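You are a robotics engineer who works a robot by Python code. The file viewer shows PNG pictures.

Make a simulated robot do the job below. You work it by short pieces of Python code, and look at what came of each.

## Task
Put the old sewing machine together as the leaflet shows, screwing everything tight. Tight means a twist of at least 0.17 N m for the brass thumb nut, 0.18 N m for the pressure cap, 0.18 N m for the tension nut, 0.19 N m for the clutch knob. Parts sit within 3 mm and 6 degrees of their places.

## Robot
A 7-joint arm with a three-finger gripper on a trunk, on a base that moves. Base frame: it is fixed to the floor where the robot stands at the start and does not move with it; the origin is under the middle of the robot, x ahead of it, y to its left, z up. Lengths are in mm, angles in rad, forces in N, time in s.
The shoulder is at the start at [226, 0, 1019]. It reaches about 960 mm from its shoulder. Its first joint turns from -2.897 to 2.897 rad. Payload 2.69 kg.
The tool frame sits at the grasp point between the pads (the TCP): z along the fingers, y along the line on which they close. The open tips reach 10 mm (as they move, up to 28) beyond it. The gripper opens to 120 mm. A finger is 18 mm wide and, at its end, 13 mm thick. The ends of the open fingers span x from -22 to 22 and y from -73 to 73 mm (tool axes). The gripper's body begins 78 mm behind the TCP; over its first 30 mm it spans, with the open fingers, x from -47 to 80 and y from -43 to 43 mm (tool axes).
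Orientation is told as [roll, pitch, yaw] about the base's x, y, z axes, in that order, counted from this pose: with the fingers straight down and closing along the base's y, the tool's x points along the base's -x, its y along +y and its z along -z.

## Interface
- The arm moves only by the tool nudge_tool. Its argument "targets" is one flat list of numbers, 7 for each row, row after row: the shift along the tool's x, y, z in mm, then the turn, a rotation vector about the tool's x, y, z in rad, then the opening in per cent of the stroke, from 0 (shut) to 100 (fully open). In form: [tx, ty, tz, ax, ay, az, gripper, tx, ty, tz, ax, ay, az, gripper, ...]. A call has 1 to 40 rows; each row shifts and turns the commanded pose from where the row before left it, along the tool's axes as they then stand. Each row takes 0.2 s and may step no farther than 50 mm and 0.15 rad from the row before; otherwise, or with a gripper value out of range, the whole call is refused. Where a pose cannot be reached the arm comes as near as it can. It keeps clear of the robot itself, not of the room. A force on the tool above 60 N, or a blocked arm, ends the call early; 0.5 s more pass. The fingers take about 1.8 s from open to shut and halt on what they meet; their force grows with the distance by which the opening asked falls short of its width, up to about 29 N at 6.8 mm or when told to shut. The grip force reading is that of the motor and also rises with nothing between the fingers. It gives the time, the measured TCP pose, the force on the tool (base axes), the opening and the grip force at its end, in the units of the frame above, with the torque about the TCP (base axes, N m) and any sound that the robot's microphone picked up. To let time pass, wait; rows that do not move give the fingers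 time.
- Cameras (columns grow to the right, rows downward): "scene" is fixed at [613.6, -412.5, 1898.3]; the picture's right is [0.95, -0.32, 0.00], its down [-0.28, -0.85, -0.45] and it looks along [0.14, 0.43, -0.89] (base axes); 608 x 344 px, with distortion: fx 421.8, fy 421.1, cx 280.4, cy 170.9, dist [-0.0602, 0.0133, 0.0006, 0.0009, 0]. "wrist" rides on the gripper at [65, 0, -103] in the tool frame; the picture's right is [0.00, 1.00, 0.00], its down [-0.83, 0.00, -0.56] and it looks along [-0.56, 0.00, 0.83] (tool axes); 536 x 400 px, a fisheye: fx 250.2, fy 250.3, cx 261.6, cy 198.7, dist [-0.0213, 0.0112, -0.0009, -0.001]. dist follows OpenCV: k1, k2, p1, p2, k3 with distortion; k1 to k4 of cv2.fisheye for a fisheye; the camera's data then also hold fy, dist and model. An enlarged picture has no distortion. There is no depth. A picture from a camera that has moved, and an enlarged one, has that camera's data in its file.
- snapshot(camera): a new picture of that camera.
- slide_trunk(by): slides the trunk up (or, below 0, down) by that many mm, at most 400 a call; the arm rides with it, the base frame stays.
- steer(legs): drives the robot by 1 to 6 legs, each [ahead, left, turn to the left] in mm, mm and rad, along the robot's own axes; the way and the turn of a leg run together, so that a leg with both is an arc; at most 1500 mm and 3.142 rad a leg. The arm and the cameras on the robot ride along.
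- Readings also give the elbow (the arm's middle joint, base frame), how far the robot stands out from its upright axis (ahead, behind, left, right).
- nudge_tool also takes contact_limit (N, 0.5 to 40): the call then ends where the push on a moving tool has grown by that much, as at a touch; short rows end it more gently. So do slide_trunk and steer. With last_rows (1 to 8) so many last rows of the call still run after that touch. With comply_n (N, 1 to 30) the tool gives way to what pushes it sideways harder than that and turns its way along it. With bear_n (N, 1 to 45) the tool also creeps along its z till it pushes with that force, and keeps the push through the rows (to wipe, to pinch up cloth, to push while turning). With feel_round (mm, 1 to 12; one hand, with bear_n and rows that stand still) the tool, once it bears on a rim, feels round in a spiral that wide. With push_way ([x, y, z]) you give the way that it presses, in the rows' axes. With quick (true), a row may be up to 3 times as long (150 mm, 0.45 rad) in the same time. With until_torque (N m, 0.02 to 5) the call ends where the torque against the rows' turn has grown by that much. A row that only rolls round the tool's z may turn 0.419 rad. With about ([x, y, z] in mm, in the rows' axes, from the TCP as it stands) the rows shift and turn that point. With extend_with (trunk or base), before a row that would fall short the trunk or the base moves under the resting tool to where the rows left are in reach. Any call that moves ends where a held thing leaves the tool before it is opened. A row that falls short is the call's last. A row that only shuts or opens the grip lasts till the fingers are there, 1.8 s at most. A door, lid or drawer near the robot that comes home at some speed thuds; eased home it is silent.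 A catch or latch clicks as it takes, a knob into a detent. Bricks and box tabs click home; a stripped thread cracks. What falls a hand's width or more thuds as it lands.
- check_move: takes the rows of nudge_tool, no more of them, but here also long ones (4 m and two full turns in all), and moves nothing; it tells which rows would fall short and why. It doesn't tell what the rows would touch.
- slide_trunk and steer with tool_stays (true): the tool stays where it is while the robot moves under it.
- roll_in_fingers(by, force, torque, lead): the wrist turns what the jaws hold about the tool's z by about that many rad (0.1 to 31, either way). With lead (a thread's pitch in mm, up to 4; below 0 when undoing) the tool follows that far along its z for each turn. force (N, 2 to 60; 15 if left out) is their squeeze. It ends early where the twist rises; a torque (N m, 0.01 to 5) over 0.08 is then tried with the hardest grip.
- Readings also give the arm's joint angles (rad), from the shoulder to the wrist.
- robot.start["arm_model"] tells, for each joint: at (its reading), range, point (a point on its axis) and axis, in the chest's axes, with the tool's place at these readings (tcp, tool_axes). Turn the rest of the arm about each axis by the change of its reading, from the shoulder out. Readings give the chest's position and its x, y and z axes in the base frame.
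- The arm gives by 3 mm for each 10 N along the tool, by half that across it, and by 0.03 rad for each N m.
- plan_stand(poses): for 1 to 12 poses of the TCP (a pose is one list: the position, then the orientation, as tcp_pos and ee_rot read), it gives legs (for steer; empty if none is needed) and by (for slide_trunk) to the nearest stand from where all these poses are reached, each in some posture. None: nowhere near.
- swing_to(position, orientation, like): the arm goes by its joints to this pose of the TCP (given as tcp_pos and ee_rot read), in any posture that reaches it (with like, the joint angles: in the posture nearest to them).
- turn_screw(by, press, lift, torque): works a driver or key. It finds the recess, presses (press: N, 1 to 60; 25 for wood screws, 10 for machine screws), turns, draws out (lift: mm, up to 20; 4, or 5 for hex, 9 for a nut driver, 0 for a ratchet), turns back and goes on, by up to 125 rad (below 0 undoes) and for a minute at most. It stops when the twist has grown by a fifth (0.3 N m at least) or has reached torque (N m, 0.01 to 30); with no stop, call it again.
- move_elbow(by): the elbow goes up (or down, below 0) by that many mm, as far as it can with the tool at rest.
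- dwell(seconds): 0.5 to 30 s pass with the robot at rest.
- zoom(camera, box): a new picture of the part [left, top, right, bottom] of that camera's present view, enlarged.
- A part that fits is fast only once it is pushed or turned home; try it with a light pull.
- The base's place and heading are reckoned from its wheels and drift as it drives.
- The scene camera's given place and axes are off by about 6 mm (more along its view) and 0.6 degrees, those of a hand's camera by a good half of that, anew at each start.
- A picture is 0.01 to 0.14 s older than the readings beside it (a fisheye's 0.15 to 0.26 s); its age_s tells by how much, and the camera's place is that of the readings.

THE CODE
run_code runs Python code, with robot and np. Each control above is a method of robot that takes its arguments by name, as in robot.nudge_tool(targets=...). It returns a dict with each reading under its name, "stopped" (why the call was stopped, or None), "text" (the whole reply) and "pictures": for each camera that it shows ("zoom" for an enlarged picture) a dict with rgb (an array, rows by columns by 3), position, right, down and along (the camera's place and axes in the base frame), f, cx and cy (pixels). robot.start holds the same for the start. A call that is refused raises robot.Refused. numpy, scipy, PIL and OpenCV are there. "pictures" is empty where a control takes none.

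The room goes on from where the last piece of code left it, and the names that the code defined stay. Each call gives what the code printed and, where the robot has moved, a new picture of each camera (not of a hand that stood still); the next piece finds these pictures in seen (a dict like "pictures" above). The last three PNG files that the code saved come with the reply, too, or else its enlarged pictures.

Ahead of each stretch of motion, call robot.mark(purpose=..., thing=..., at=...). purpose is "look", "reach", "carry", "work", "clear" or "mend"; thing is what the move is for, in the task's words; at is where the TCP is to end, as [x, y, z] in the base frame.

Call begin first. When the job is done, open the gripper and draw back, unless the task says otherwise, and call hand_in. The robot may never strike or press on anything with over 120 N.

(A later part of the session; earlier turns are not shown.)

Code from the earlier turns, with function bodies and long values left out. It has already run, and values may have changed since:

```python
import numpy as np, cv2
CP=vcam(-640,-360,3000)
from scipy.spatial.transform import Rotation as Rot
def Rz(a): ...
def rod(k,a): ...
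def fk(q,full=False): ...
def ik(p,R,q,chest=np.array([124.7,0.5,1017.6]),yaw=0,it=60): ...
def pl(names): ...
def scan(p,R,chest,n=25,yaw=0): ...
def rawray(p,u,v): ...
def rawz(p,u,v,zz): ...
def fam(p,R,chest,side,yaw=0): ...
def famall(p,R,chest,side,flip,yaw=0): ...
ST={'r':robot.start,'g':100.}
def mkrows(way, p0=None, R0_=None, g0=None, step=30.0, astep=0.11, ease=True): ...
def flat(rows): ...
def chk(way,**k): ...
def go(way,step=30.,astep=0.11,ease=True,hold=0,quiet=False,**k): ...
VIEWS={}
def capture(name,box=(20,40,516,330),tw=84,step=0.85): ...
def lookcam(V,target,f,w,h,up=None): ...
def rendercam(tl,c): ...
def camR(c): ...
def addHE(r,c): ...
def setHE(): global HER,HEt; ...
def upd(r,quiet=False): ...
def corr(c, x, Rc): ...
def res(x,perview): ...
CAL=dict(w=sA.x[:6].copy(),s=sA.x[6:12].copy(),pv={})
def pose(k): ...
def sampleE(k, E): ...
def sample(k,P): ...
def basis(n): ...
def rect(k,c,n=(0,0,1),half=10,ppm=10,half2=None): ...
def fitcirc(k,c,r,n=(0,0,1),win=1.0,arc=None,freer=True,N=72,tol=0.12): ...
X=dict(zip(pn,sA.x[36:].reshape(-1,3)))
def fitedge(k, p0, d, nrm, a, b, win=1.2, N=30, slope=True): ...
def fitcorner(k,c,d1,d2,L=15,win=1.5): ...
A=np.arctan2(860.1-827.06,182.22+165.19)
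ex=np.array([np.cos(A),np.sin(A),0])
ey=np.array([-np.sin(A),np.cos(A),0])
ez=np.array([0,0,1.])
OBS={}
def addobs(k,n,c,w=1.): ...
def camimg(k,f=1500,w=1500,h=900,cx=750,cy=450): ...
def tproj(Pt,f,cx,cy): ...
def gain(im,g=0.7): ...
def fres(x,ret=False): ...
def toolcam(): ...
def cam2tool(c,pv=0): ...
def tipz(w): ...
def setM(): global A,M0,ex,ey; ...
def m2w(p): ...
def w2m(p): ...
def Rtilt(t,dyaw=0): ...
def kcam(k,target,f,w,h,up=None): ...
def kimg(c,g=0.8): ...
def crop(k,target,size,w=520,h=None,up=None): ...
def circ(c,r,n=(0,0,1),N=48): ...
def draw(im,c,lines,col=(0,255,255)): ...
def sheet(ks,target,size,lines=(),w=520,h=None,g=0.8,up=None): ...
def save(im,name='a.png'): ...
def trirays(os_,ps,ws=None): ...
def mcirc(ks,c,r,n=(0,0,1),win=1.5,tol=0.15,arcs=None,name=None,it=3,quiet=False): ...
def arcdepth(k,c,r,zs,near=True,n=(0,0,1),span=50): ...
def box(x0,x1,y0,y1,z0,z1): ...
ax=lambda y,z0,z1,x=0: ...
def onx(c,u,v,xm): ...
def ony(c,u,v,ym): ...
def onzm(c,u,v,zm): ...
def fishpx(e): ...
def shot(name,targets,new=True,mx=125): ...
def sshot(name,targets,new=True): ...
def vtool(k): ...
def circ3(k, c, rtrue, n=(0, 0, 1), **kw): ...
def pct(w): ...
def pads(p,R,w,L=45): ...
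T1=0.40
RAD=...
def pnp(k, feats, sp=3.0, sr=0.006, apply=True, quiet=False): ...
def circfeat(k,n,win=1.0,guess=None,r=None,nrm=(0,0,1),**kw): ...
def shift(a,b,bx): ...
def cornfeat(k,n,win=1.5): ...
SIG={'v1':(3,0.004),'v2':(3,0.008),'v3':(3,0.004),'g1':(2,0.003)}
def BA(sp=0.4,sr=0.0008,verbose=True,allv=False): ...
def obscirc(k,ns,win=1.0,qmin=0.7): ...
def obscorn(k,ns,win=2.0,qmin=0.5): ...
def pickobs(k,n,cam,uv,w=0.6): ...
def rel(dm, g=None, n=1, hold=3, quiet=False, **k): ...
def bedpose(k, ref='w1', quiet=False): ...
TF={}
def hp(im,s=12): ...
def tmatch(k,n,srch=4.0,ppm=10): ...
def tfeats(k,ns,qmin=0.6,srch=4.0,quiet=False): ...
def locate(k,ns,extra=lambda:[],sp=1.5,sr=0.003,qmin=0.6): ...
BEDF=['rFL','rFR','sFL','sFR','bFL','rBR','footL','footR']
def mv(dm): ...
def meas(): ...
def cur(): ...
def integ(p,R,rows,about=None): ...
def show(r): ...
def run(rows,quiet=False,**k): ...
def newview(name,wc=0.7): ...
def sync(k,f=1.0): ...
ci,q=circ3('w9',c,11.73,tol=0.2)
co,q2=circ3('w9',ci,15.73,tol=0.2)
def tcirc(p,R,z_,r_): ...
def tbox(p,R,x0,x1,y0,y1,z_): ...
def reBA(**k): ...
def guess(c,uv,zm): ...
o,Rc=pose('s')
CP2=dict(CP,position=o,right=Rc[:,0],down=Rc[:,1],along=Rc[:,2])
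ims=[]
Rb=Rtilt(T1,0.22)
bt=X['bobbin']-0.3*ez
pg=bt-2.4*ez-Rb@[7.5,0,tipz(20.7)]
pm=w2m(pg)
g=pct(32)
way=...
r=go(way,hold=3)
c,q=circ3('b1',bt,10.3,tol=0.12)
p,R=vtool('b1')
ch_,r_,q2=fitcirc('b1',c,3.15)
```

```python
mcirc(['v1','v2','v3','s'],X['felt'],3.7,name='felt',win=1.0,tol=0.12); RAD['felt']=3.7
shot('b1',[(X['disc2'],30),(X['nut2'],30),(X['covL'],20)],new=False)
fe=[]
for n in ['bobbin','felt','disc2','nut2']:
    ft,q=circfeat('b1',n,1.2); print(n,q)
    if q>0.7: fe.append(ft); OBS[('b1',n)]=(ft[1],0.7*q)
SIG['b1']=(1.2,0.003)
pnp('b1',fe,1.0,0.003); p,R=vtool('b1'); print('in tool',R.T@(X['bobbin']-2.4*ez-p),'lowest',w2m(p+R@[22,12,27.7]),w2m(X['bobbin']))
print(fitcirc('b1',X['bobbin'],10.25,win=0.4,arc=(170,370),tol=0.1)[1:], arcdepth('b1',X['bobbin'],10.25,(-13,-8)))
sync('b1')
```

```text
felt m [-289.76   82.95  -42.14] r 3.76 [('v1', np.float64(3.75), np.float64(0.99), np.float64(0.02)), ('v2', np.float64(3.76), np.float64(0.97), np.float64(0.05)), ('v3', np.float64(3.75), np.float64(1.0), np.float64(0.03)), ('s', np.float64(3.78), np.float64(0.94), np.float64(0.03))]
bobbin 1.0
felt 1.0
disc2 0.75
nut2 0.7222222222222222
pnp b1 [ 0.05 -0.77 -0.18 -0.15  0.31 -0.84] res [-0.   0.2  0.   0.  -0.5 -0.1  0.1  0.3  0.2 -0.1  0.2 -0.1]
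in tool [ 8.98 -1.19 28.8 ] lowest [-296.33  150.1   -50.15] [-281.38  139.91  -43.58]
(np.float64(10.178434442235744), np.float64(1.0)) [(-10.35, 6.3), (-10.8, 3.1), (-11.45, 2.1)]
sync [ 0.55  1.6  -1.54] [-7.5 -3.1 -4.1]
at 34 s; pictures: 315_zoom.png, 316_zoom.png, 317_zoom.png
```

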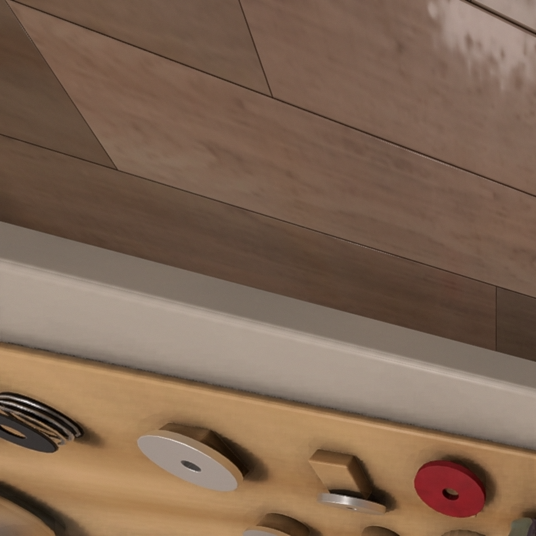

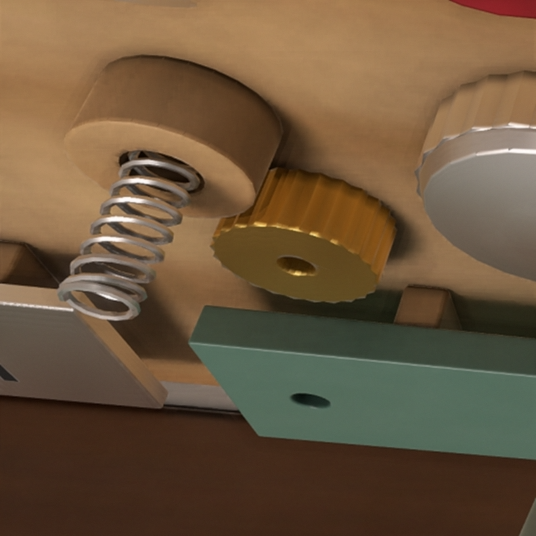

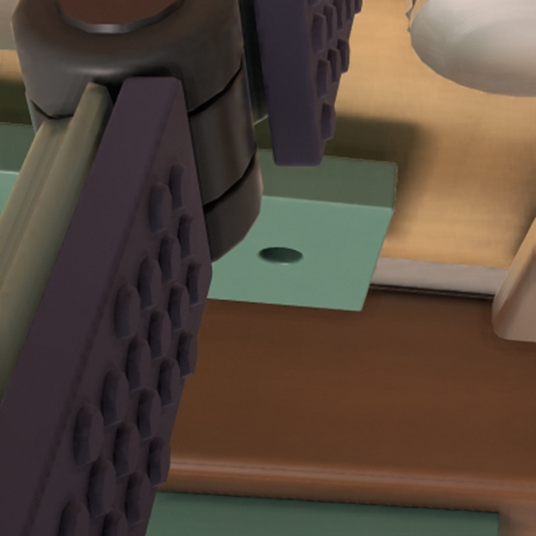

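```python
ST['cmd']=(cur()[0]-mv([0.2,0.5,-0.5]),Rb)
def sync(k,f=0.8,fr=0.0):
    p,R=vtool(k); pc,Rc=cur(); print('sync',w2m(p)-w2m(pc),(Rot.from_matrix(R@Rc.T).as_rotvec()*1e3).round(1))
    ST['cmd']=(pc+f*(p-pc),Rot.from_rotvec(fr*Rot.from_matrix(R@Rc.T).as_rotvec()).as_matrix()@Rc)
g=pct(16.8)
r=run([[1.5,-0.9,1.3,0,0,0,pct(26)],[0,0,0,0,0,0,g],[0,0,0,0,0,0,g]])
shot('b2',[(X['bobbin'],45),(X['felt'],40),(X['nut2'],30)])
fe=[ft for ft,q in (circfeat('b2',n,1.2) for n in ['felt','nut2']) if q>0.7]; pnp('b2',fe,1.0,0.003); p,R=vtool('b2')
c,r_,q=fitcirc('b2',X['bobbin'],3.15,win=1.5); ro=fitcirc('b2',c,10.2,win=0.4,arc=(170,370),tol=0.1); print(w2m(c),r_,q,ro[1:],R.T@(c-2.4*ez-p))
save(sheet(['b2'],c,50,[circ(c,10.2),circ(c,3.15),circ(c-10.4*ez,10.2)]+pads(p,R,r['gripper_width']),w=700)[0])
```

```text
t 35.5 cmd m [-285.4  139.1  -17.3] read-cmd [-0.   2.   1.2] [-6. -3. -6.] F [-0.6, 1.2, -0.1] T [-0.03, 0.01, 0.02] w 20.1 gf 8.1 stop None
  q [-1.499, 1.386, 1.511, 2.419, 2.023, 1.593, 1.962] elbow [287.3, 351.6, 957.1] chest z 1021.9
  | mean force: [-0.16, -0.17, 0.52]
pnp b2 [-0.81 -0.95 -0.43  1.1   0.79 -0.97] res [-0.3 -0.2 -0.2  0.3  0.1  0.2]
[-282.05  141.27  -43.58] 3.190333877989184 1.0 (np.float64(10.225487420869799), np.float64(1.0)) [ 7.4   0.32 28.66]
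at 36 s; pictures: scene, wrist, a.png
```

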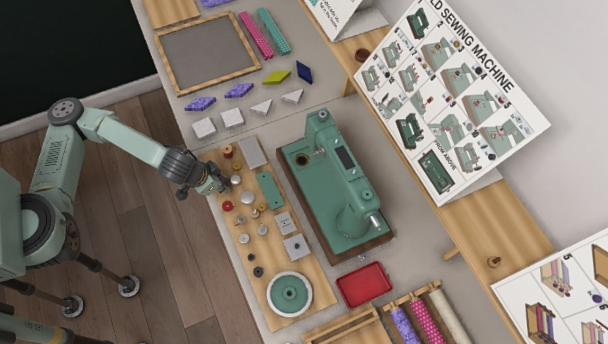

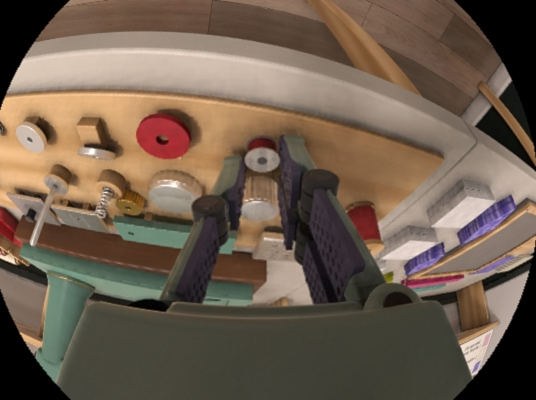

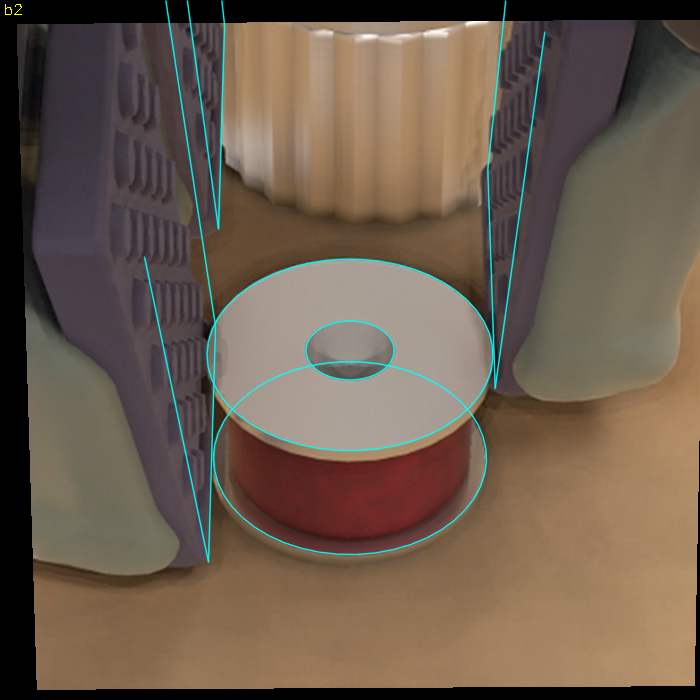

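```python
hold_t=R.T@(c-p); hold_n=R.T@ez; sync('b2',0.5)
Rg=Rtilt(T1); X['caseIn']=m2w([-44.1,113.7,-5.3]); top=X['caseIn']+ez*(10.4+4.3); pt=top-Rg@hold_t; p0=cur()[0]; pm=w2m(pt); print(pm)
robot.mark(purpose='carry',thing='bobbin',at=(pt-3*ez).round().tolist())
way=[(p0+ez*12-ex*2,Rb,None,10),(p0+ez*48+ex*10,Rb,None,24),(m2w([-140,122,58]),Rtilt(T1,0.05),None,34),(m2w([pm[0]-14,pm[1],55]),Rg,None,28),(pt+ez*6,Rg,None,14),(pt,Rg,None,7)]
r=go(way,hold=3)
shot('w10',[(X['well'],85),(m2w([10,105,10]),45)]); sshot('s10',[X['well']]); p,R=locate('w10',BEDF); sync('w10')
c=p+R@hold_t; ch_,r_,q=fitcirc('w10',c,3.15); print('bobbin top',w2m(c),w2m(ch_),r_,q,'axis',R@hold_n, fitcirc('w10',ch_,10.2,win=0.4,arc=(170,370),tol=0.1)[1:])
ci,r_,q=fitcirc('w10',X['caseIn'],11.73,arc=(20,160),freer=False,tol=0.2); print('case',w2m(ci),q)
save(sheet(['w10','s10'],X['well'],60,[circ(c,10.2),circ(c-10.4*ez,10.2),circ(X['caseIn'],11.73),circ(X['caseIn'],15.73)],w=700)[0])
```

```text
sync [-0.81  1.13  0.56] [-6.7 -1.6 -4.5]
[-48.44 113.4   36.28]
t 38.8 cmd m [-48.4 113.4  36.3] read-cmd [ 0.6 -0.4  1.1] [-6. -2. -5.] F [-0.1, 0.7, 0.6] T [-0.04, -0.02, -0.02] w 20.1 gf 8.6 stop None
  q [-0.974, 1.501, 1.381, 1.585, 1.888, 1.445, 2.463] elbow [457.0, 280.0, 1005.5] chest z 1023.6
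  | mean force: [0.37, 0.06, 0.04]
[('rFL', 0.99), ('rFR', 0.99), ('sFL', 0.92), ('sFR', 0.95), ('bFL', 0), ('rBR', 0.21), ('footL', 0.85), ('footR', 0.87)]
located w10 TCP m [-47.91 113.5   36.85] rpy [-0.0072, -0.3999, -0.0007] corr [-0.06  0.43 -0.44] maxres 0.3
sync [0.53 0.1  0.57] [-6.6 -0.5 -3.5]
bobbin top [-43.57 113.61   9.97] [-43.53 113.63   9.97] 3.1716741357715508 0.7222222222222222 axis [-0. -0.  1.] (np.float64(10.227525586720908), np.float64(1.0))
case [-44.04 113.91  -5.3 ] 0.7916666666666666
at 39 s; pictures: scene, wrist, a.png
```

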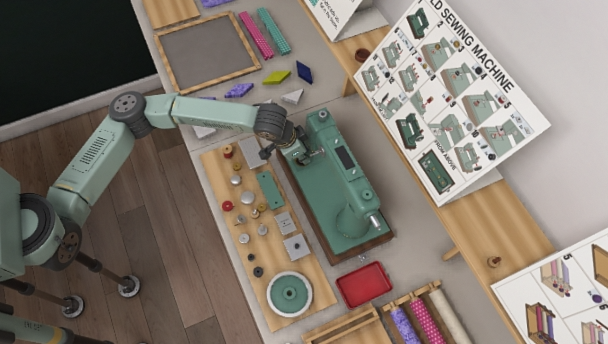

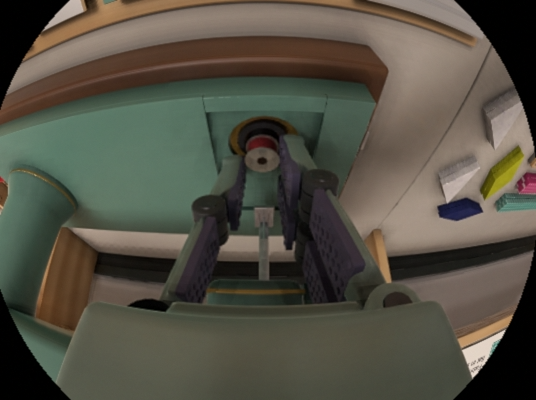

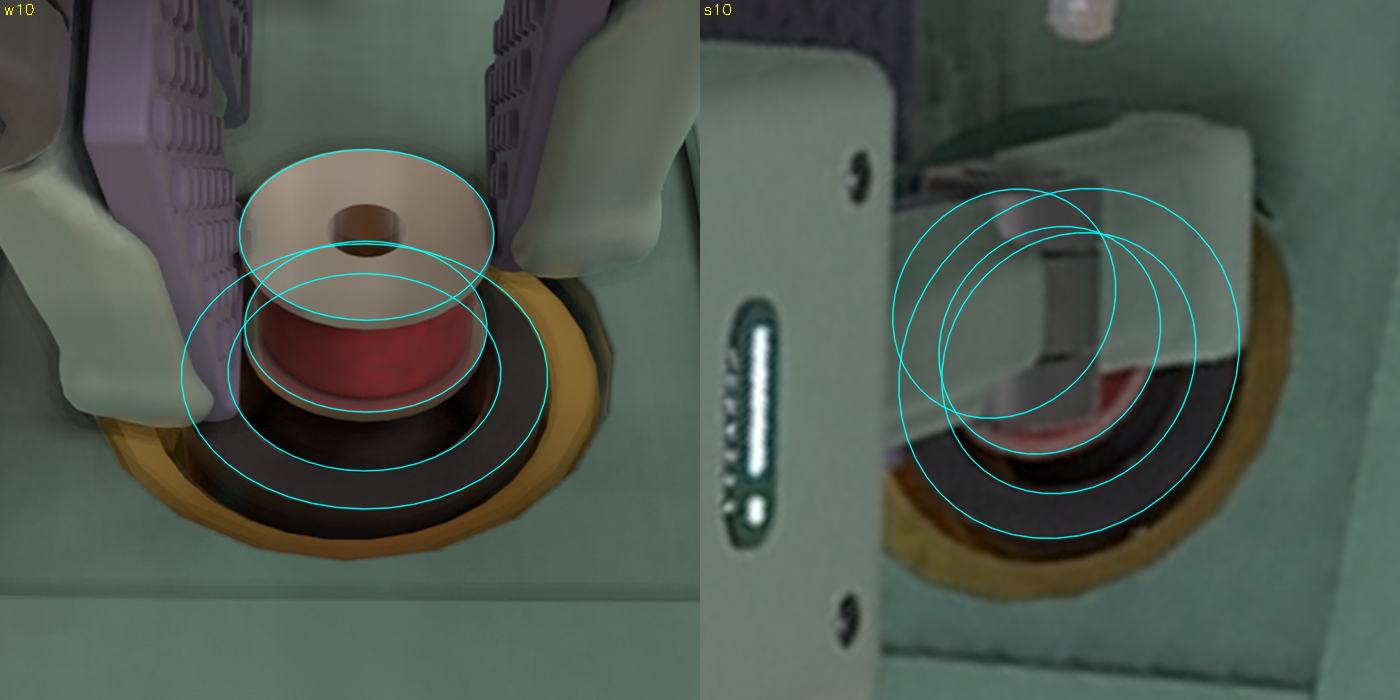

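```python
sync('w10',1.0,0.8)
r=rel([-0.5,0.25,-3.7],n=1,hold=3)
shot('w11',[(X['well'],85),(m2w([10,105,10]),45)]); p,R=locate('w11',BEDF); c=p+R@hold_t; e=w2m(c)-[-44.05,113.8,-5.3]; print(e)
if np.hypot(e[0],e[1])<0.9:
    robot.mark(purpose='clear',thing='bobbin',at=cur()[0].round().tolist())
    r=run([[0,0,0,0,0,0,pct(25)]]*3)
shot('w12',[(X['well'],85),(m2w([10,105,10]),45)]); p,R=locate('w12',BEDF); sync('w12',0.5)
save(sheet(['w11','w12'],X['well'],70,[],w=600)[0])
```

```text
sync [0.11 0.02 0.11] [-6.6 -0.5 -3.5]
t 39.7 cmd m [-48.4 113.8  33.1] read-cmd [-0.2  1.3  0.3] [ 1. -2. -2.] F [-0.2, 0.1, 0.2] T [-0.02, -0.02, -0.04] w 20.1 gf 8.3 stop None
  q [-0.979, 1.496, 1.384, 1.59, 1.892, 1.442, 2.461] elbow [454.2, 278.2, 1002.0] chest z 1023.6
  | mean force: [0.23, 0.08, -0.11]
[('rFL', 0.98), ('rFR', 0.98), ('sFL', 0.85), ('sFR', 0.91), ('bFL', 0), ('rBR', 0), ('footL', 0.79), ('footR', 0.79)]
located w11 TCP m [-48.89 114.1   33.27] rpy [-0.0071, -0.4003, -0.0003] corr [-0.11 -1.02 -0.05] maxres 0.4
[-0.49  0.42 11.7 ]
t 40.7 cmd m [-48.4 113.8  33.1] read-cmd [-0.2  1.2  0.3] [ 1. -2. -2.] F [-0.8, 0.2, 0.5] T [0.02, 0.01, 0.0] w 25.6 gf 0.0 stop None
  q [-0.979, 1.496, 1.384, 1.59, 1.892, 1.442, 2.461] elbow [454.2, 278.2, 1002.0] chest z 1023.6
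  | mean force: [0.23, -0.13, 0.02]
[('rFL', 0.98), ('rFR', 0.98), ('sFL', 0.84), ('sFR', 0.92), ('bFL', 0), ('rBR', 0.41), ('footL', 0.8), ('footR', 0.76)]
located w12 TCP m [-48.89 114.07  33.19] rpy [-0.0069, -0.4002, -0.0003] corr [-0.1  -0.97 -0.12] maxres 0.4
sync [-0.47  0.32  0.04] [-1.1 -0.4 -0.2]
at 41 s; pictures: scene, wrist, a.png
```

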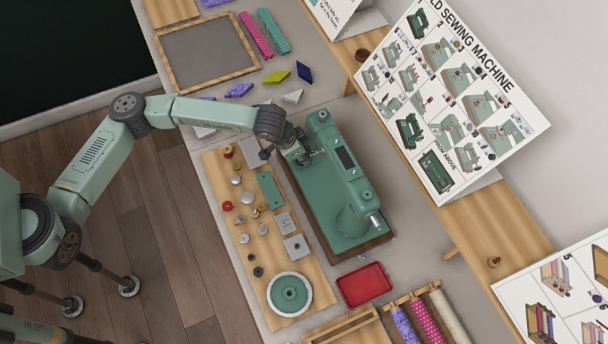

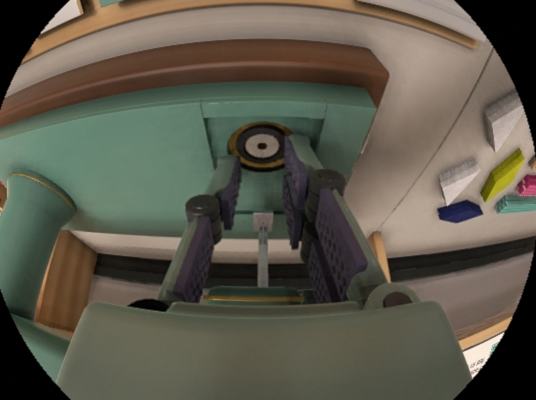

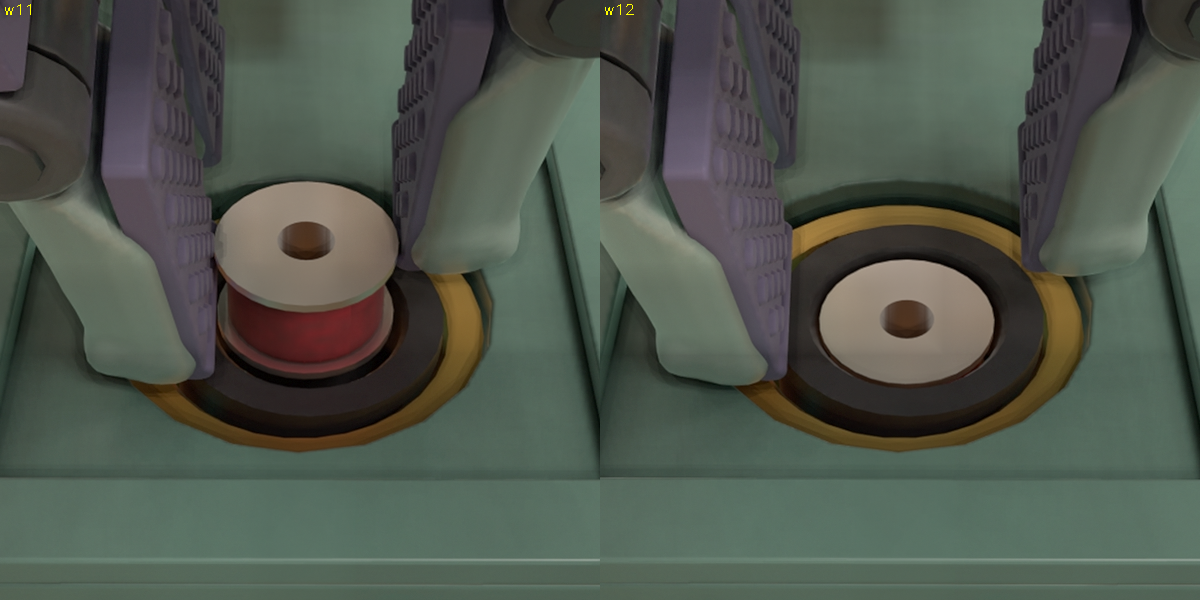

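```python
c,r_,q=fitcirc('w12',m2w([-44.5,114,-5.5]),3.15,win=1.5); ro=fitcirc('w12',c,10.2,win=0.5,arc=(170,370),tol=0.1); o=pose('w12')[0]; print('bobbin in',w2m(o+(c-o)*10.2/ro[1]),q,ro[1:])
def rectm(x0,x1,y0,y1,z_): return m2w([[x0,y0,z_],[x1,y0,z_],[x1,y1,z_],[x0,y1,z_],[x0,y0,z_]])
def ortho(k,cm,half,ppm,half2=None,grid=5,g=0.85):
    im=np.ascontiguousarray(gain(rect(k,m2w(cm),(0,0,1),half,ppm,half2),g)); h2=half if half2 is None else half2
    for yy in np.arange(np.ceil((cm[1]-half)/grid)*grid,cm[1]+half,grid):
        u=int(round((cm[1]+half-yy)*ppm)); cv2.line(im,(u,0),(u,8),(0,255,255),1)
        if yy%(2*grid)==0: cv2.putText(im,'%d'%yy,(u-12,22),0,0.42,(255,255,0),1)
    for xx in np.arange(np.ceil((cm[0]-h2)/grid)*grid,cm[0]+h2,grid):
        v=int(round((cm[0]+h2-xx)*ppm)); cv2.line(im,(0,v),(8,v),(0,255,255),1)
        if xx%(2*grid)==0: cv2.putText(im,'%d'%xx,(10,v+4),0,0.42,(255,255,0),1)
    return im
print(w2m(X['ndot']),w2m(X['nBL']),w2m(X['nBR']),w2m(X['sknob']))
zt=w2m(X['ndot'])[2]
save(np.vstack([ortho(k,[-160,-55,zt],90,10,36) for k in ('v1','s')]))
```

```text
bobbin in [-44.77 114.13  -5.67] 0.9027777777777778 (np.float64(10.18461364088271), np.float64(1.0))
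[-162.98  -29.95  -41.86] [-138.47    0.78  -41.92] [-138.44  -61.54  -41.99] [-158.86 -104.85  -31.14]
at 41 s; pictures: a.png
```

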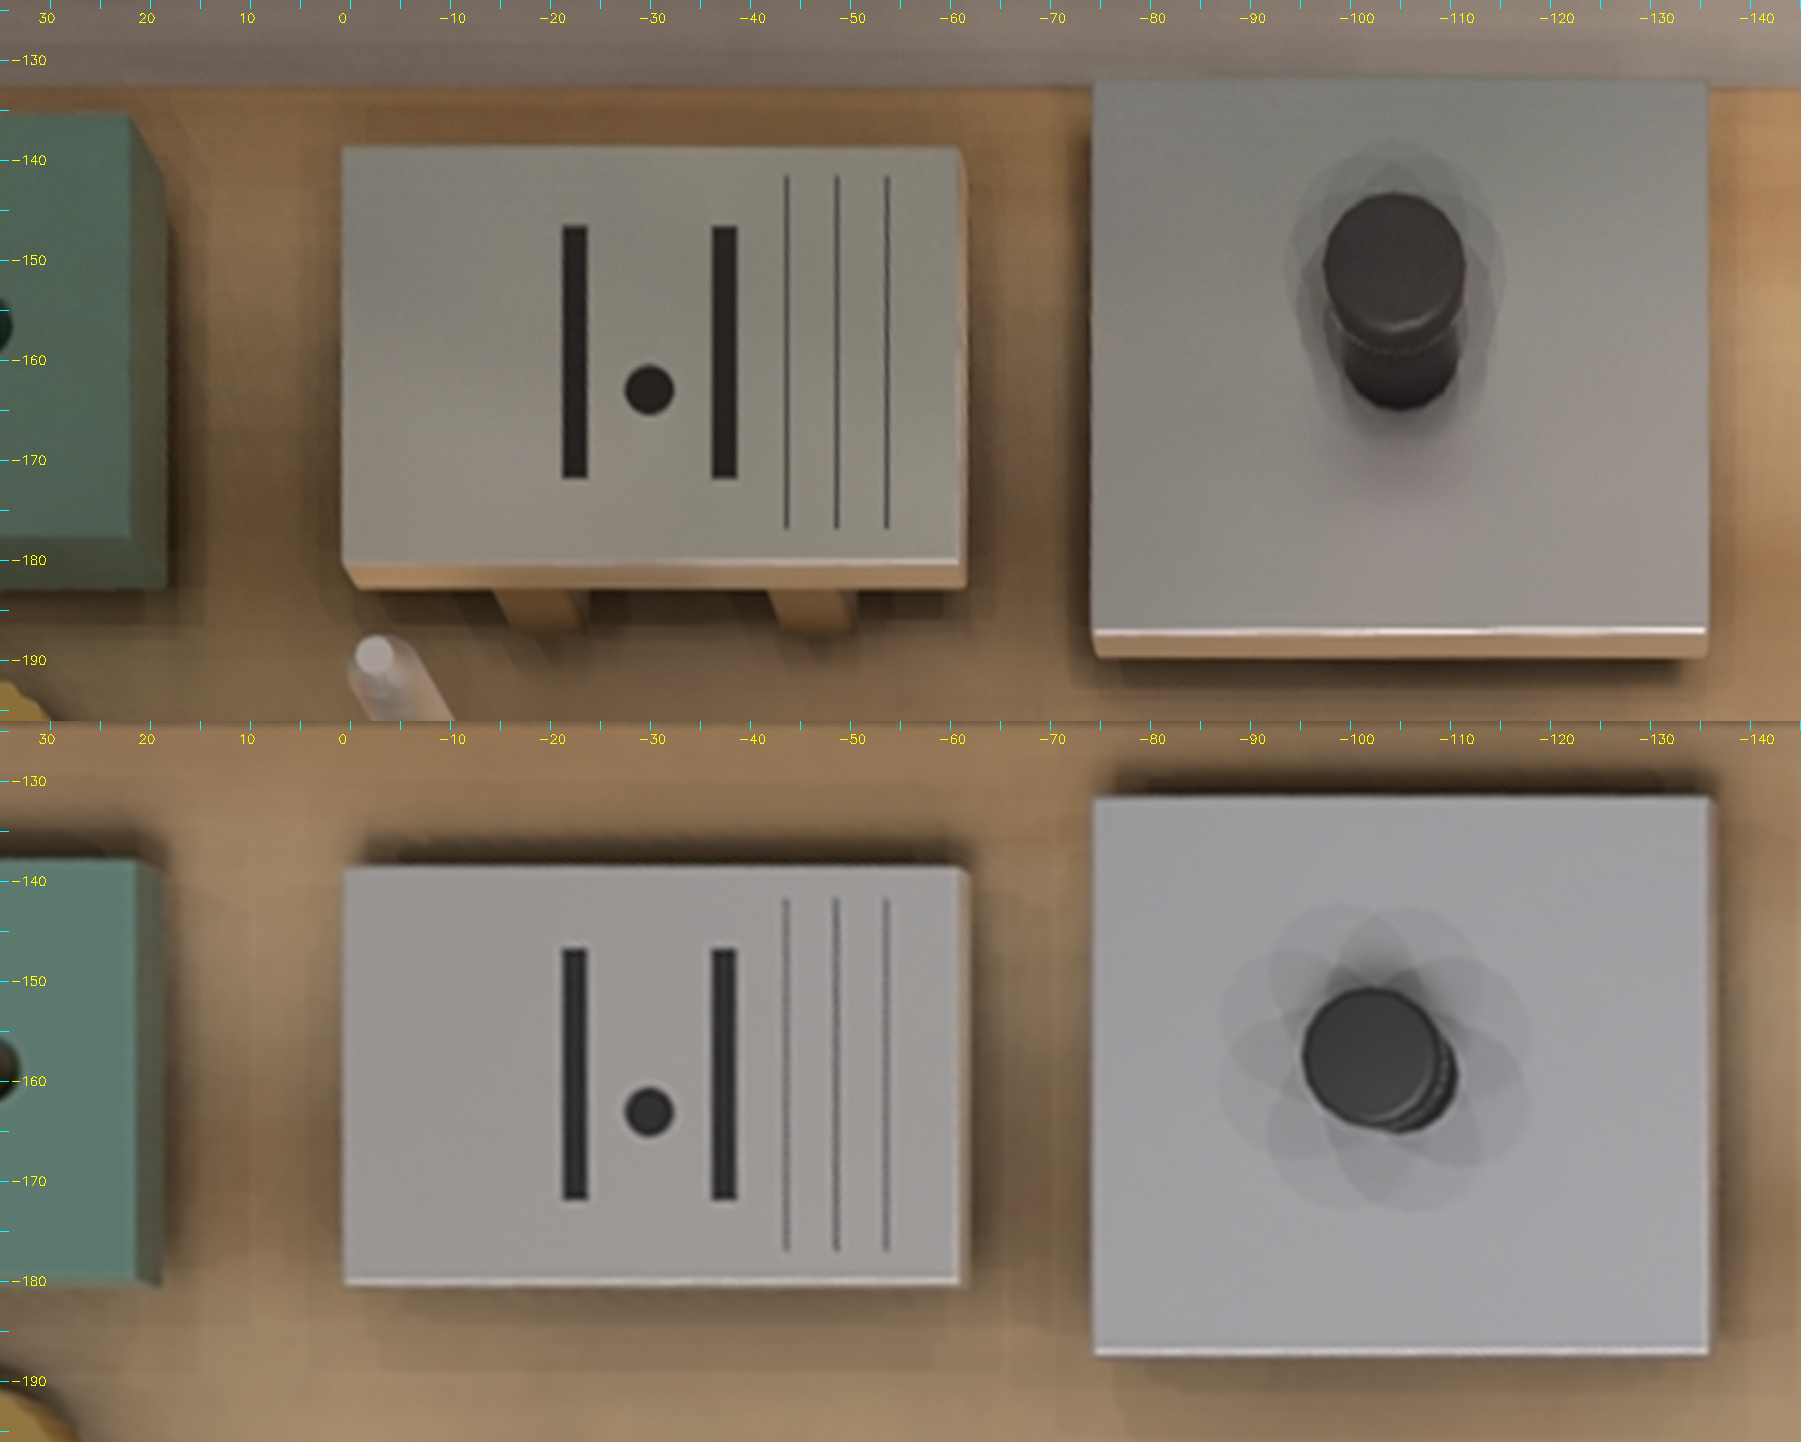

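```python
zt=w2m(X['ndot'])[2]
for n,pm_ in dict(ndot=[-163,-30],ns1=[-147,-22.5],ns2=[-147,-37.5],ns3=[-171.5,-22.5],ns4=[-171.5,-37.5],nl1=[-142,-51],nl2=[-176,-51],nc1=[-139,0]).items(): TF[n]=('v1',m2w([*pm_,zt]),(0,0,1),3.6)
NPF=['ndot','ns1','ns2','ns3','ns4','nl1','nl2','nc1']
Rn=Rtilt(0.37); Pn=m2w([-172.5,-30.05+1.05,zt-1.8]); pg=Pn-Rn@[3,0,tipz(61.5)]; pm=w2m(pg); print(pm)
robot.mark(purpose='reach',thing='needle plate',at=pg.round().tolist()); g=pct(64.4)
way=[(m2w([-55,114,52]),Rtilt(T1),None,16),(m2w([-118,80,58]),Rn,g,32),(m2w([-165,-10,45]),Rn,g,34),(pg+ez*24,Rn,g,24),(pg+ez*11,Rn,g,10)]
chk(way); r=go(way,hold=3)
shot('n1',[(m2w([-160,-30,zt]),95),(X['covR'],25),(X['sknob'],30),(X['nut2'],30)])
def cf(k,ns,qmin=0.75,win=1.2): return [ft for ft,q in (circfeat(k,n,win) for n in ns) if q>qmin]
p,R=locate('n1',NPF,lambda:cf('n1',['covR','nut2'])); sync('n1',0.8,0.5)
NP=[rectm(-180.2,-138.5,-60.8,0.7,zt),rectm(-187.2,-131.6,-135.6,-74.3,zt)]
save(sheet(['n1'],m2w([-165,-30,zt]),120,NP+pads(p,R,r['gripper_width']),w=1100,h=750)[0])
print('pads y',w2m(p+R@[5,-r['gripper_width']/2,26]),w2m(p+R@[5,r['gripper_width']/2,26]))
```

```text
[-179.27  -29.    -17.91]
every row is in reach
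t 43.6 cmd m [-179.3  -29.    -6.9] read-cmd [ 1.3 -0.3  0.2] [ 1. -1. -2.] F [0.6, 0.0, -0.2] T [0.0, 0.02, -0.02] w 64.6 gf 0.1 stop None
  q [-0.908, 1.463, 1.484, 2.046, 1.976, 1.567, 1.943] elbow [474.5, 261.9, 988.1] chest z 1023.5
  | mean force: [0.02, -0.12, 0.01]
[('ndot', 0.96), ('ns1', 0.96), ('ns2', 0.98), ('ns3', 0), ('ns4', 0.97), ('nl1', 0.85), ('nl2', 0.92), ('nc1', 0.81)]
located n1 TCP m [-178.94  -29.58   -7.14] rpy [0.0022, -0.3731, -0.0038] corr [-1.03 -0.42 -0.61] maxres 1.9
sync [ 0.33 -0.58 -0.23] [ 2.3 -2.9 -3. ]
pads y [-174.21  -61.84  -33.24] [-174.02    2.76  -33.11]
at 44 s; pictures: scene, wrist, a.png
```

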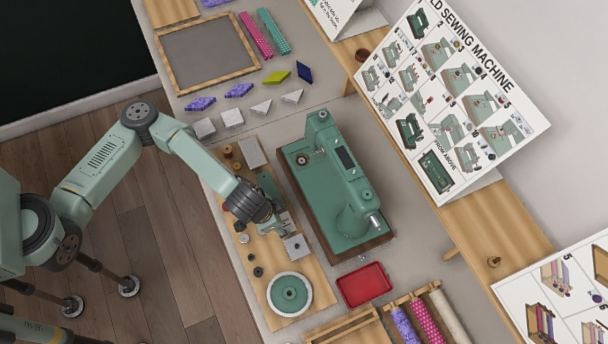

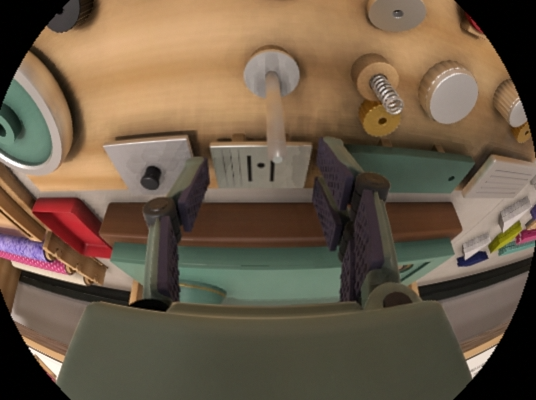

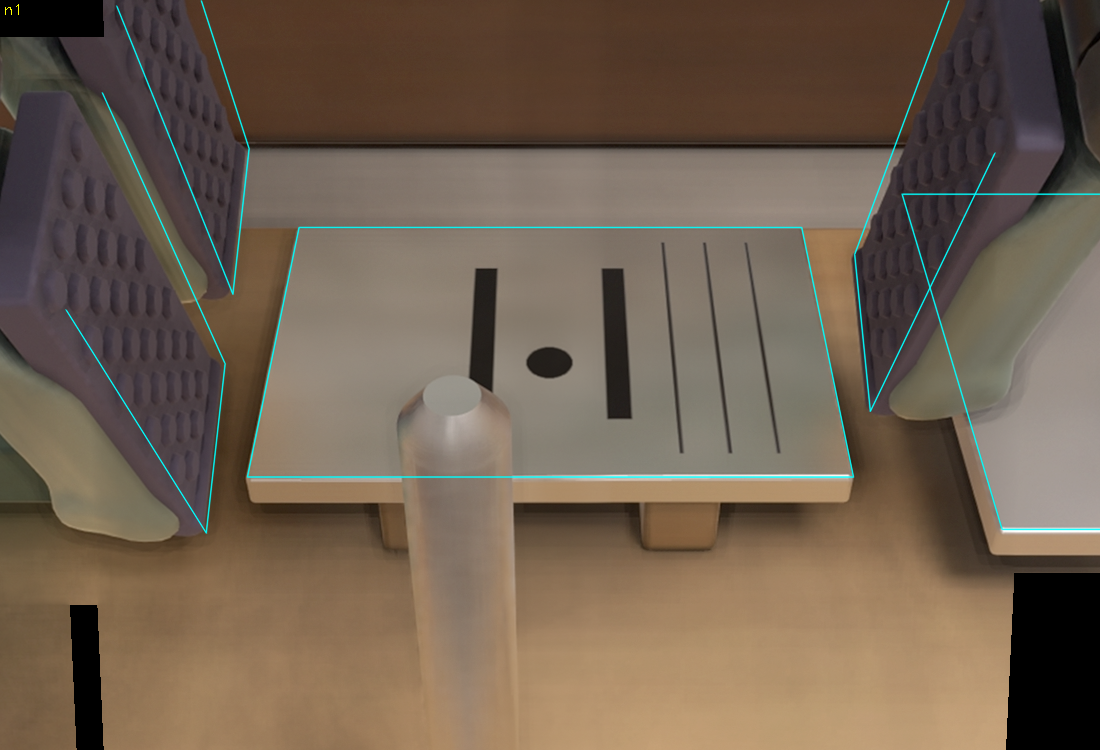

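```python
shot('n1',[(X['flange'],40),(X['holder'],35),(X['spring'],30),(X['knob'],50),(X['covL'],25),(m2w([-160,80,-38]),130),(m2w([-160,-105,-40]),90)],new=False)
r=rel([-0.3,0.2,-10.7],n=3,hold=2)
shot('n2',[(m2w([-165,-38,zt]),110)]); p,R=locate('n2',NPF)
save(sheet(['n2'],m2w([-165,-38,zt]),120,NP+pads(p,R,r['gripper_width']),w=1100,h=650)[0])
```

```text
t 44.7 cmd m [-179.3  -29.3  -17.8] read-cmd [0.  0.2 1.8] [ 0. -0. -0.] F [0.6, -0.9, 0.2] T [0.03, 0.01, 0.01] w 64.6 gf 0.1 stop None
  q [-0.913, 1.45, 1.506, 2.049, 1.997, 1.553, 1.939] elbow [472.7, 261.0, 982.6] chest z 1023.5
  | mean force: [0.66, -0.01, -0.29]
[('ndot', 0.96), ('ns1', 0.89), ('ns2', 0.98), ('ns3', 0.24), ('ns4', 0.97), ('nl1', 0.82), ('nl2', 0.94), ('nc1', 0.65)]
located n2 TCP m [-180.12  -28.89  -17.22] rpy [0.002, -0.3721, -0.0011] corr [-0.88 -0.09 -1.28] maxres 2.3
at 45 s; pictures: scene, wrist, a.png
```

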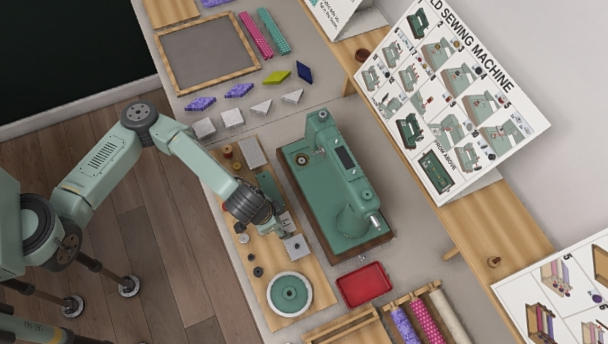

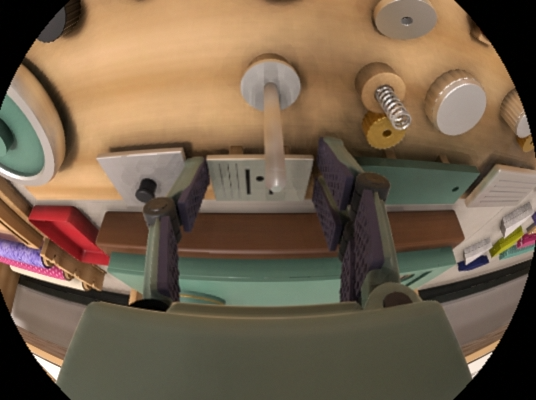

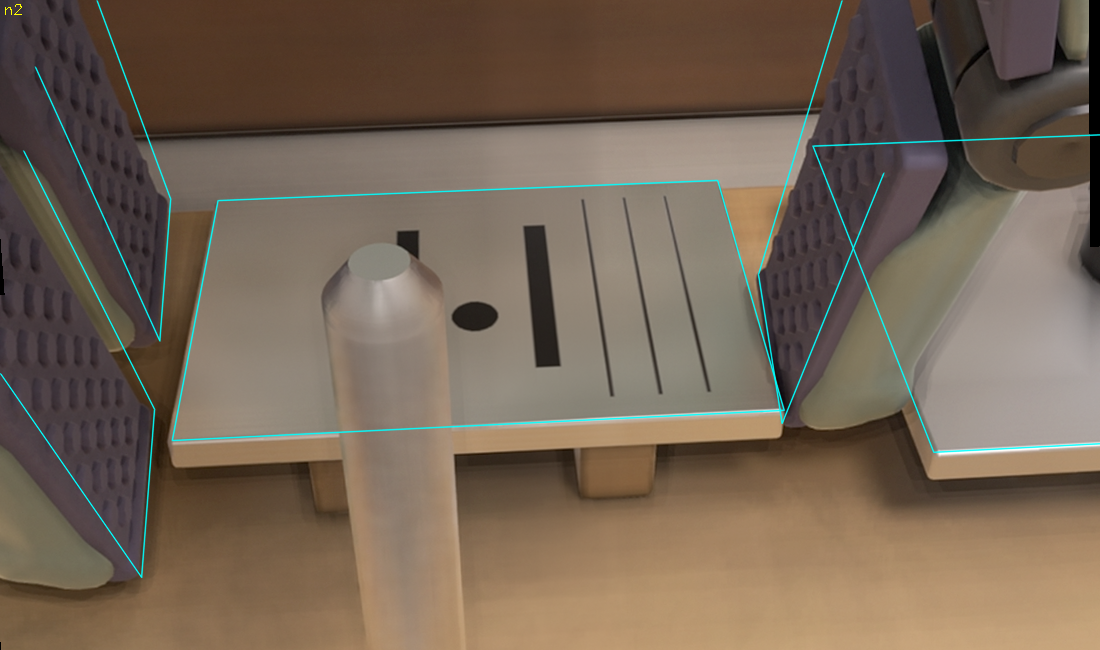

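```python
sync('n2',0.6,0.5); g=pct(55.5)
r=run([[0,0,0,0,0,0,g]]*3)
shot('n3',[(m2w([-165,-30,zt]),95)]); CAL['pv']['n3']=CAL['pv']['n2']+np.r_[camR(VIEWS['n3']).T@(VIEWS['n2']['position']-VIEWS['n3']['position']),0,0,0]
p,R=locate('n3',NPF,sp=2.5,sr=0.01)   # hand pose relative to the plate's old place
HP=(R.T@(m2w([-159.35,-30.05,zt])-p),R.T@np.stack([ex,ey,ez],1)); print(HP[0],Rot.from_matrix(Rn@HP[1]@Rz(-A)).as_rotvec())
assert r['grasp_force']>8 and r['gripper_width']>58
def plate(p,R,HP,hx=20.85,hy=30.75,th=3.7):
    c=p+R@HP[0]; M=R@HP[1]; return [c+np.array([[-hx,-hy,z_],[hx,-hy,z_],[hx,hy,z_],[-hx,hy,z_],[-hx,-hy,z_]])@M.T for z_ in (0,-th)]
Rp=Rtilt(0.20); L=[w2m(a) for a in plate(np.zeros(3)+M0,Rp,HP)]; print(L[0][:4],L[1][:4])
pm=np.array([-70.0-L[1][:,0].min(),114.7-L[0][:4,1].mean(),22*np.sin(0.2)+(26.4+2.2)*np.cos(0.2)+0.3]); print('place TCP',pm,'plate bottom',(L[1][:4]+pm))
pt=m2w(pm+[0,0,6]); p0=cur()[0]
robot.mark(purpose='carry',thing='needle plate',at=m2w(pm).round().tolist())
way=[(p0+ez*12,Rn,None,10),(p0+ez*50+ex*12,Rn,None,24),(m2w([-135,40,58]),Rtilt(0.3),None,32),(m2w([-100,105,56]),Rtilt(0.23),None,30),(pt+ez*8-ex*3,Rp,None,18),(pt,Rp,None,8)]
chk(way); r=go(way,hold=3)
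shot('n4',[(m2w([-55,115,0]),125),(m2w([10,105,10]),45)]); sshot('s11',[X['well']]); p,R=locate('n4',BEDF); sync('n4',0.8,0.5)
L=plate(p,R,HP); print(w2m(L[1][:4])); RECT=[rectm(-72.6,30.3,82.8,146.6,0)]
save(sheet(['n4'],m2w([-50,115,0]),110,L+RECT,w=1100,h=900)[0])
```

```text
sync [-0.82  0.37  0.58] [ 0.8 -0.5  1.1]
t 45.9 cmd m [-179.8  -29.   -17.4] read-cmd [ 0.5 -0.   1.6] [-1. -0. -1.] F [0.1, -0.1, 2.8] T [0.03, -0.02, -0.01] w 61.8 gf 21.9 stop None
  q [-0.913, 1.45, 1.506, 2.049, 1.997, 1.552, 1.939] elbow [472.7, 261.0, 982.6] chest z 1023.5
  | mean force: [0.04, -0.16, 0.78]
[('ndot', 0.95), ('ns1', 0.84), ('ns2', 0.98), ('ns3', 0.22), ('ns4', 0.97), ('nl1', 0.82), ('nl2', 0.94), ('nc1', 0)]
located n3 TCP m [-180.38  -30.12  -17.24] rpy [-0.0061, -0.3726, 0.0126] corr [-0.9  -1.89 -1.45] maxres 1.5
[-10.63  -0.    30.58] [ 0.01  0.   -0.01]
[[ -4.39 -30.54 -24.4 ]
 [ 36.69 -30.97 -31.56]
 [ 37.37  30.53 -31.33]
 [ -3.71  30.96 -24.16]] [[ -5.03 -30.52 -28.04]
 [ 36.05 -30.95 -35.21]
 [ 36.74  30.55 -34.97]
 [ -4.34  30.98 -27.81]]
place TCP [-64.97 114.7   32.7 ] plate bottom [[-70.    84.19   4.66]
 [-28.92  83.76  -2.51]
 [-28.24 145.25  -2.27]
 [-69.31 145.68   4.89]]
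every row is in reach
t 49.0 cmd m [-65.  114.7  38.7] read-cmd [ 0.8 -1.7 -0.5] [ 0. -2.  6.] F [0.5, -0.4, -0.5] T [0.01, 0.07, 0.0] w 61.8 gf 21.8 stop None
  q [-0.904, 1.545, 1.372, 1.454, 1.742, 1.602, 2.515] elbow [473.9, 260.6, 1019.1] chest z 1021.2
  | mean force: [-0.04, -0.06, -0.89]
[('rFL', 0.69), ('rFR', 0.98), ('sFL', 0.94), ('sFR', 0.97), ('bFL', 0.87), ('rBR', 0.55), ('footL', 0.93), ('footR', 0.94)]
located n4 TCP m [-64.36 114.11  38.15] rpy [-0.0004, -0.2032, 0.0054] corr [-0.39  1.14 -0.22] maxres 0.9
sync [ 0.61 -0.59 -0.55] [-0.1 -3.2  5.3]
[[-69.14  83.56  10.11]
 [-28.04  83.34   3.07]
 [-27.68 144.84   3.29]
 [-68.78 145.06  10.32]]
at 49 s; pictures: scene, wrist, a.png
```

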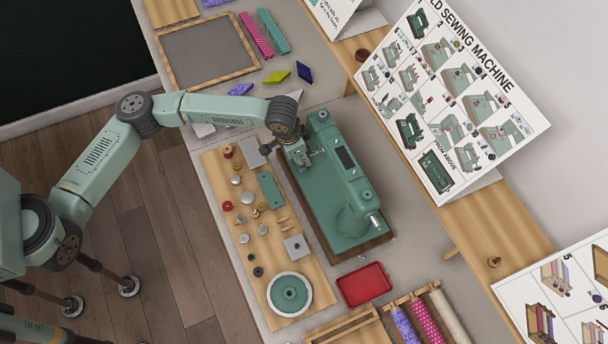

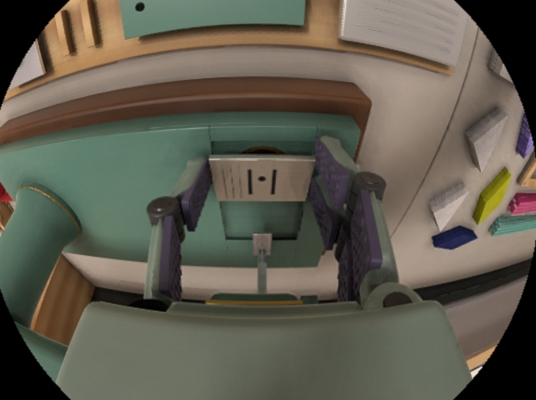

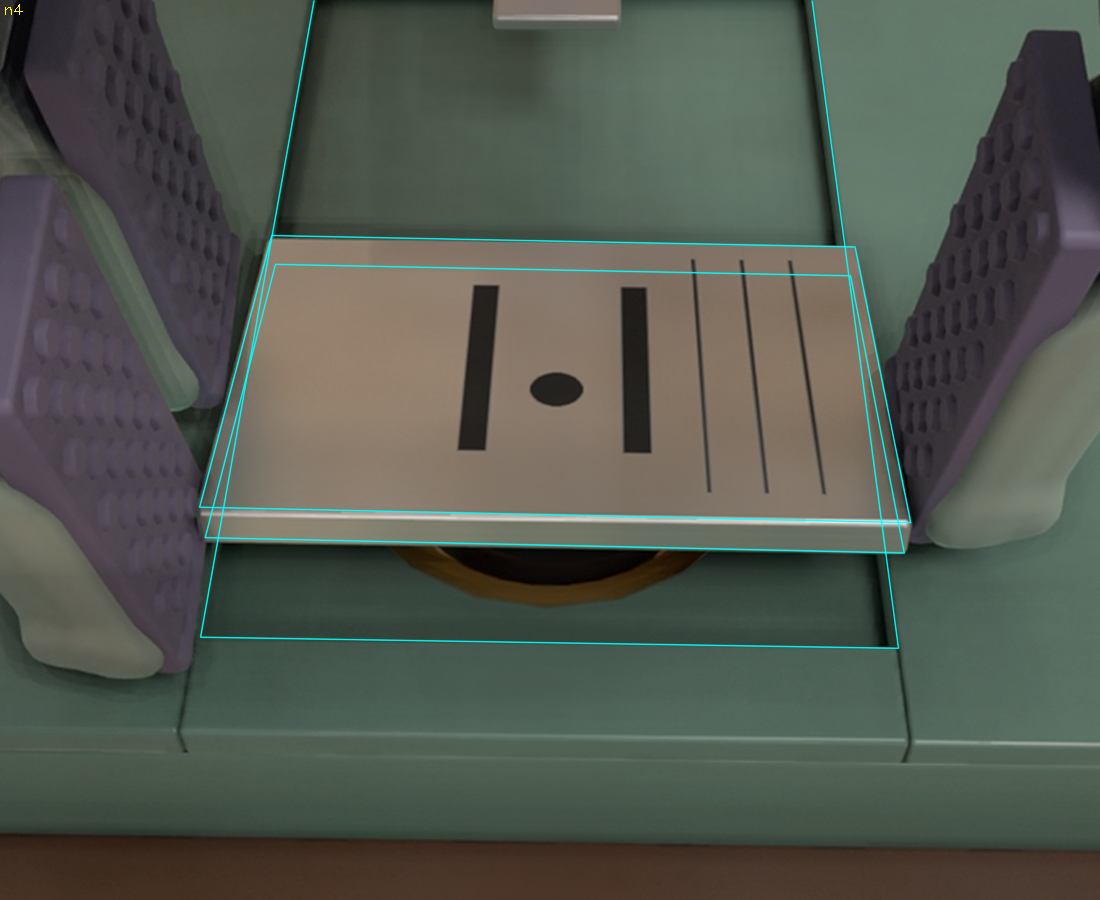

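```python
r=rel([-0.3,0.5,-5.5],n=2,hold=3)
shot('n5',[(m2w([-55,115,0]),125),(m2w([10,105,10]),45)]); p,R=locate('n5',BEDF); L=plate(p,R,HP); b=w2m(L[1][:4]); print(b)
if b[:2,1].min()>83.2 and b[2:,1].max()<146.2 and b[1,2]<-0.8:
    robot.mark(purpose='clear',thing='needle plate',at=cur()[0].round().tolist())
    r=run([[0,0,0,0,0,0,pct(67)]]*3)
shot('n6',[(m2w([-55,115,0]),125),(m2w([10,105,10]),45)]); p,R=locate('n6',BEDF); sync('n6',0.5,0.5)
save(np.hstack([sheet([k],m2w([-50,115,0]),110,RECT,w=800,h=650)[0] for k in ('n5','n6')]))
```

```text
t 50.1 cmd m [-64.8 114.7  32.8] read-cmd [-0.1  0.7  0.7] [ 2. -0.  2.] F [-0.6, -0.9, -0.7] T [0.0, 0.01, 0.02] w 61.8 gf 22.1 stop None
  q [-0.908, 1.539, 1.379, 1.457, 1.747, 1.597, 2.513] elbow [475.4, 261.1, 1013.6] chest z 1021.2
  | mean force: [-0.44, -0.28, -0.17]
[('rFL', 0.66), ('rFR', 0.99), ('sFL', 0.49), ('sFR', 0.98), ('bFL', 0.84), ('rBR', 0.55), ('footL', 0.94), ('footR', 0.94)]
located n5 TCP m [-64.88 115.04  33.23] rpy [-0.0004, -0.2019, 0.0055] corr [ 0.03 -0.29 -0.22] maxres 2.9
[[-69.69  84.48   5.19]
 [-28.6   84.27  -1.89]
 [-28.25 145.77  -1.68]
 [-69.34 145.98   5.4 ]]
t 51.1 cmd m [-64.8 114.7  32.8] read-cmd [-0.9  0.6  0.8] [ 3. -1. -6.] F [0.1, -0.8, -0.2] T [-0.02, 0.01, 0.03] w 66.9 gf 0.0 stop None
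  q [-0.908, 1.538, 1.379, 1.457, 1.745, 1.595, 2.524] elbow [473.0, 260.8, 1019.7] chest z 1021.2
  | mean force: [-0.33, -0.29, 0.13]
[('rFL', 0.56), ('rFR', 0.82), ('sFL', 0.91), ('sFR', 0.98), ('bFL', 0.85), ('rBR', 0.54), ('footL', 0.95), ('footR', 0.95)]
located n6 TCP m [-64.74 115.09  33.15] rpy [0.0021, -0.2019, -0.0036] corr [ 1.02 -0.11 -0.4 ] maxres 0.4
sync [0.04 0.36 0.39] [ 2.2 -0.1 -5.9]
at 51 s; pictures: scene, wrist, a.png
```

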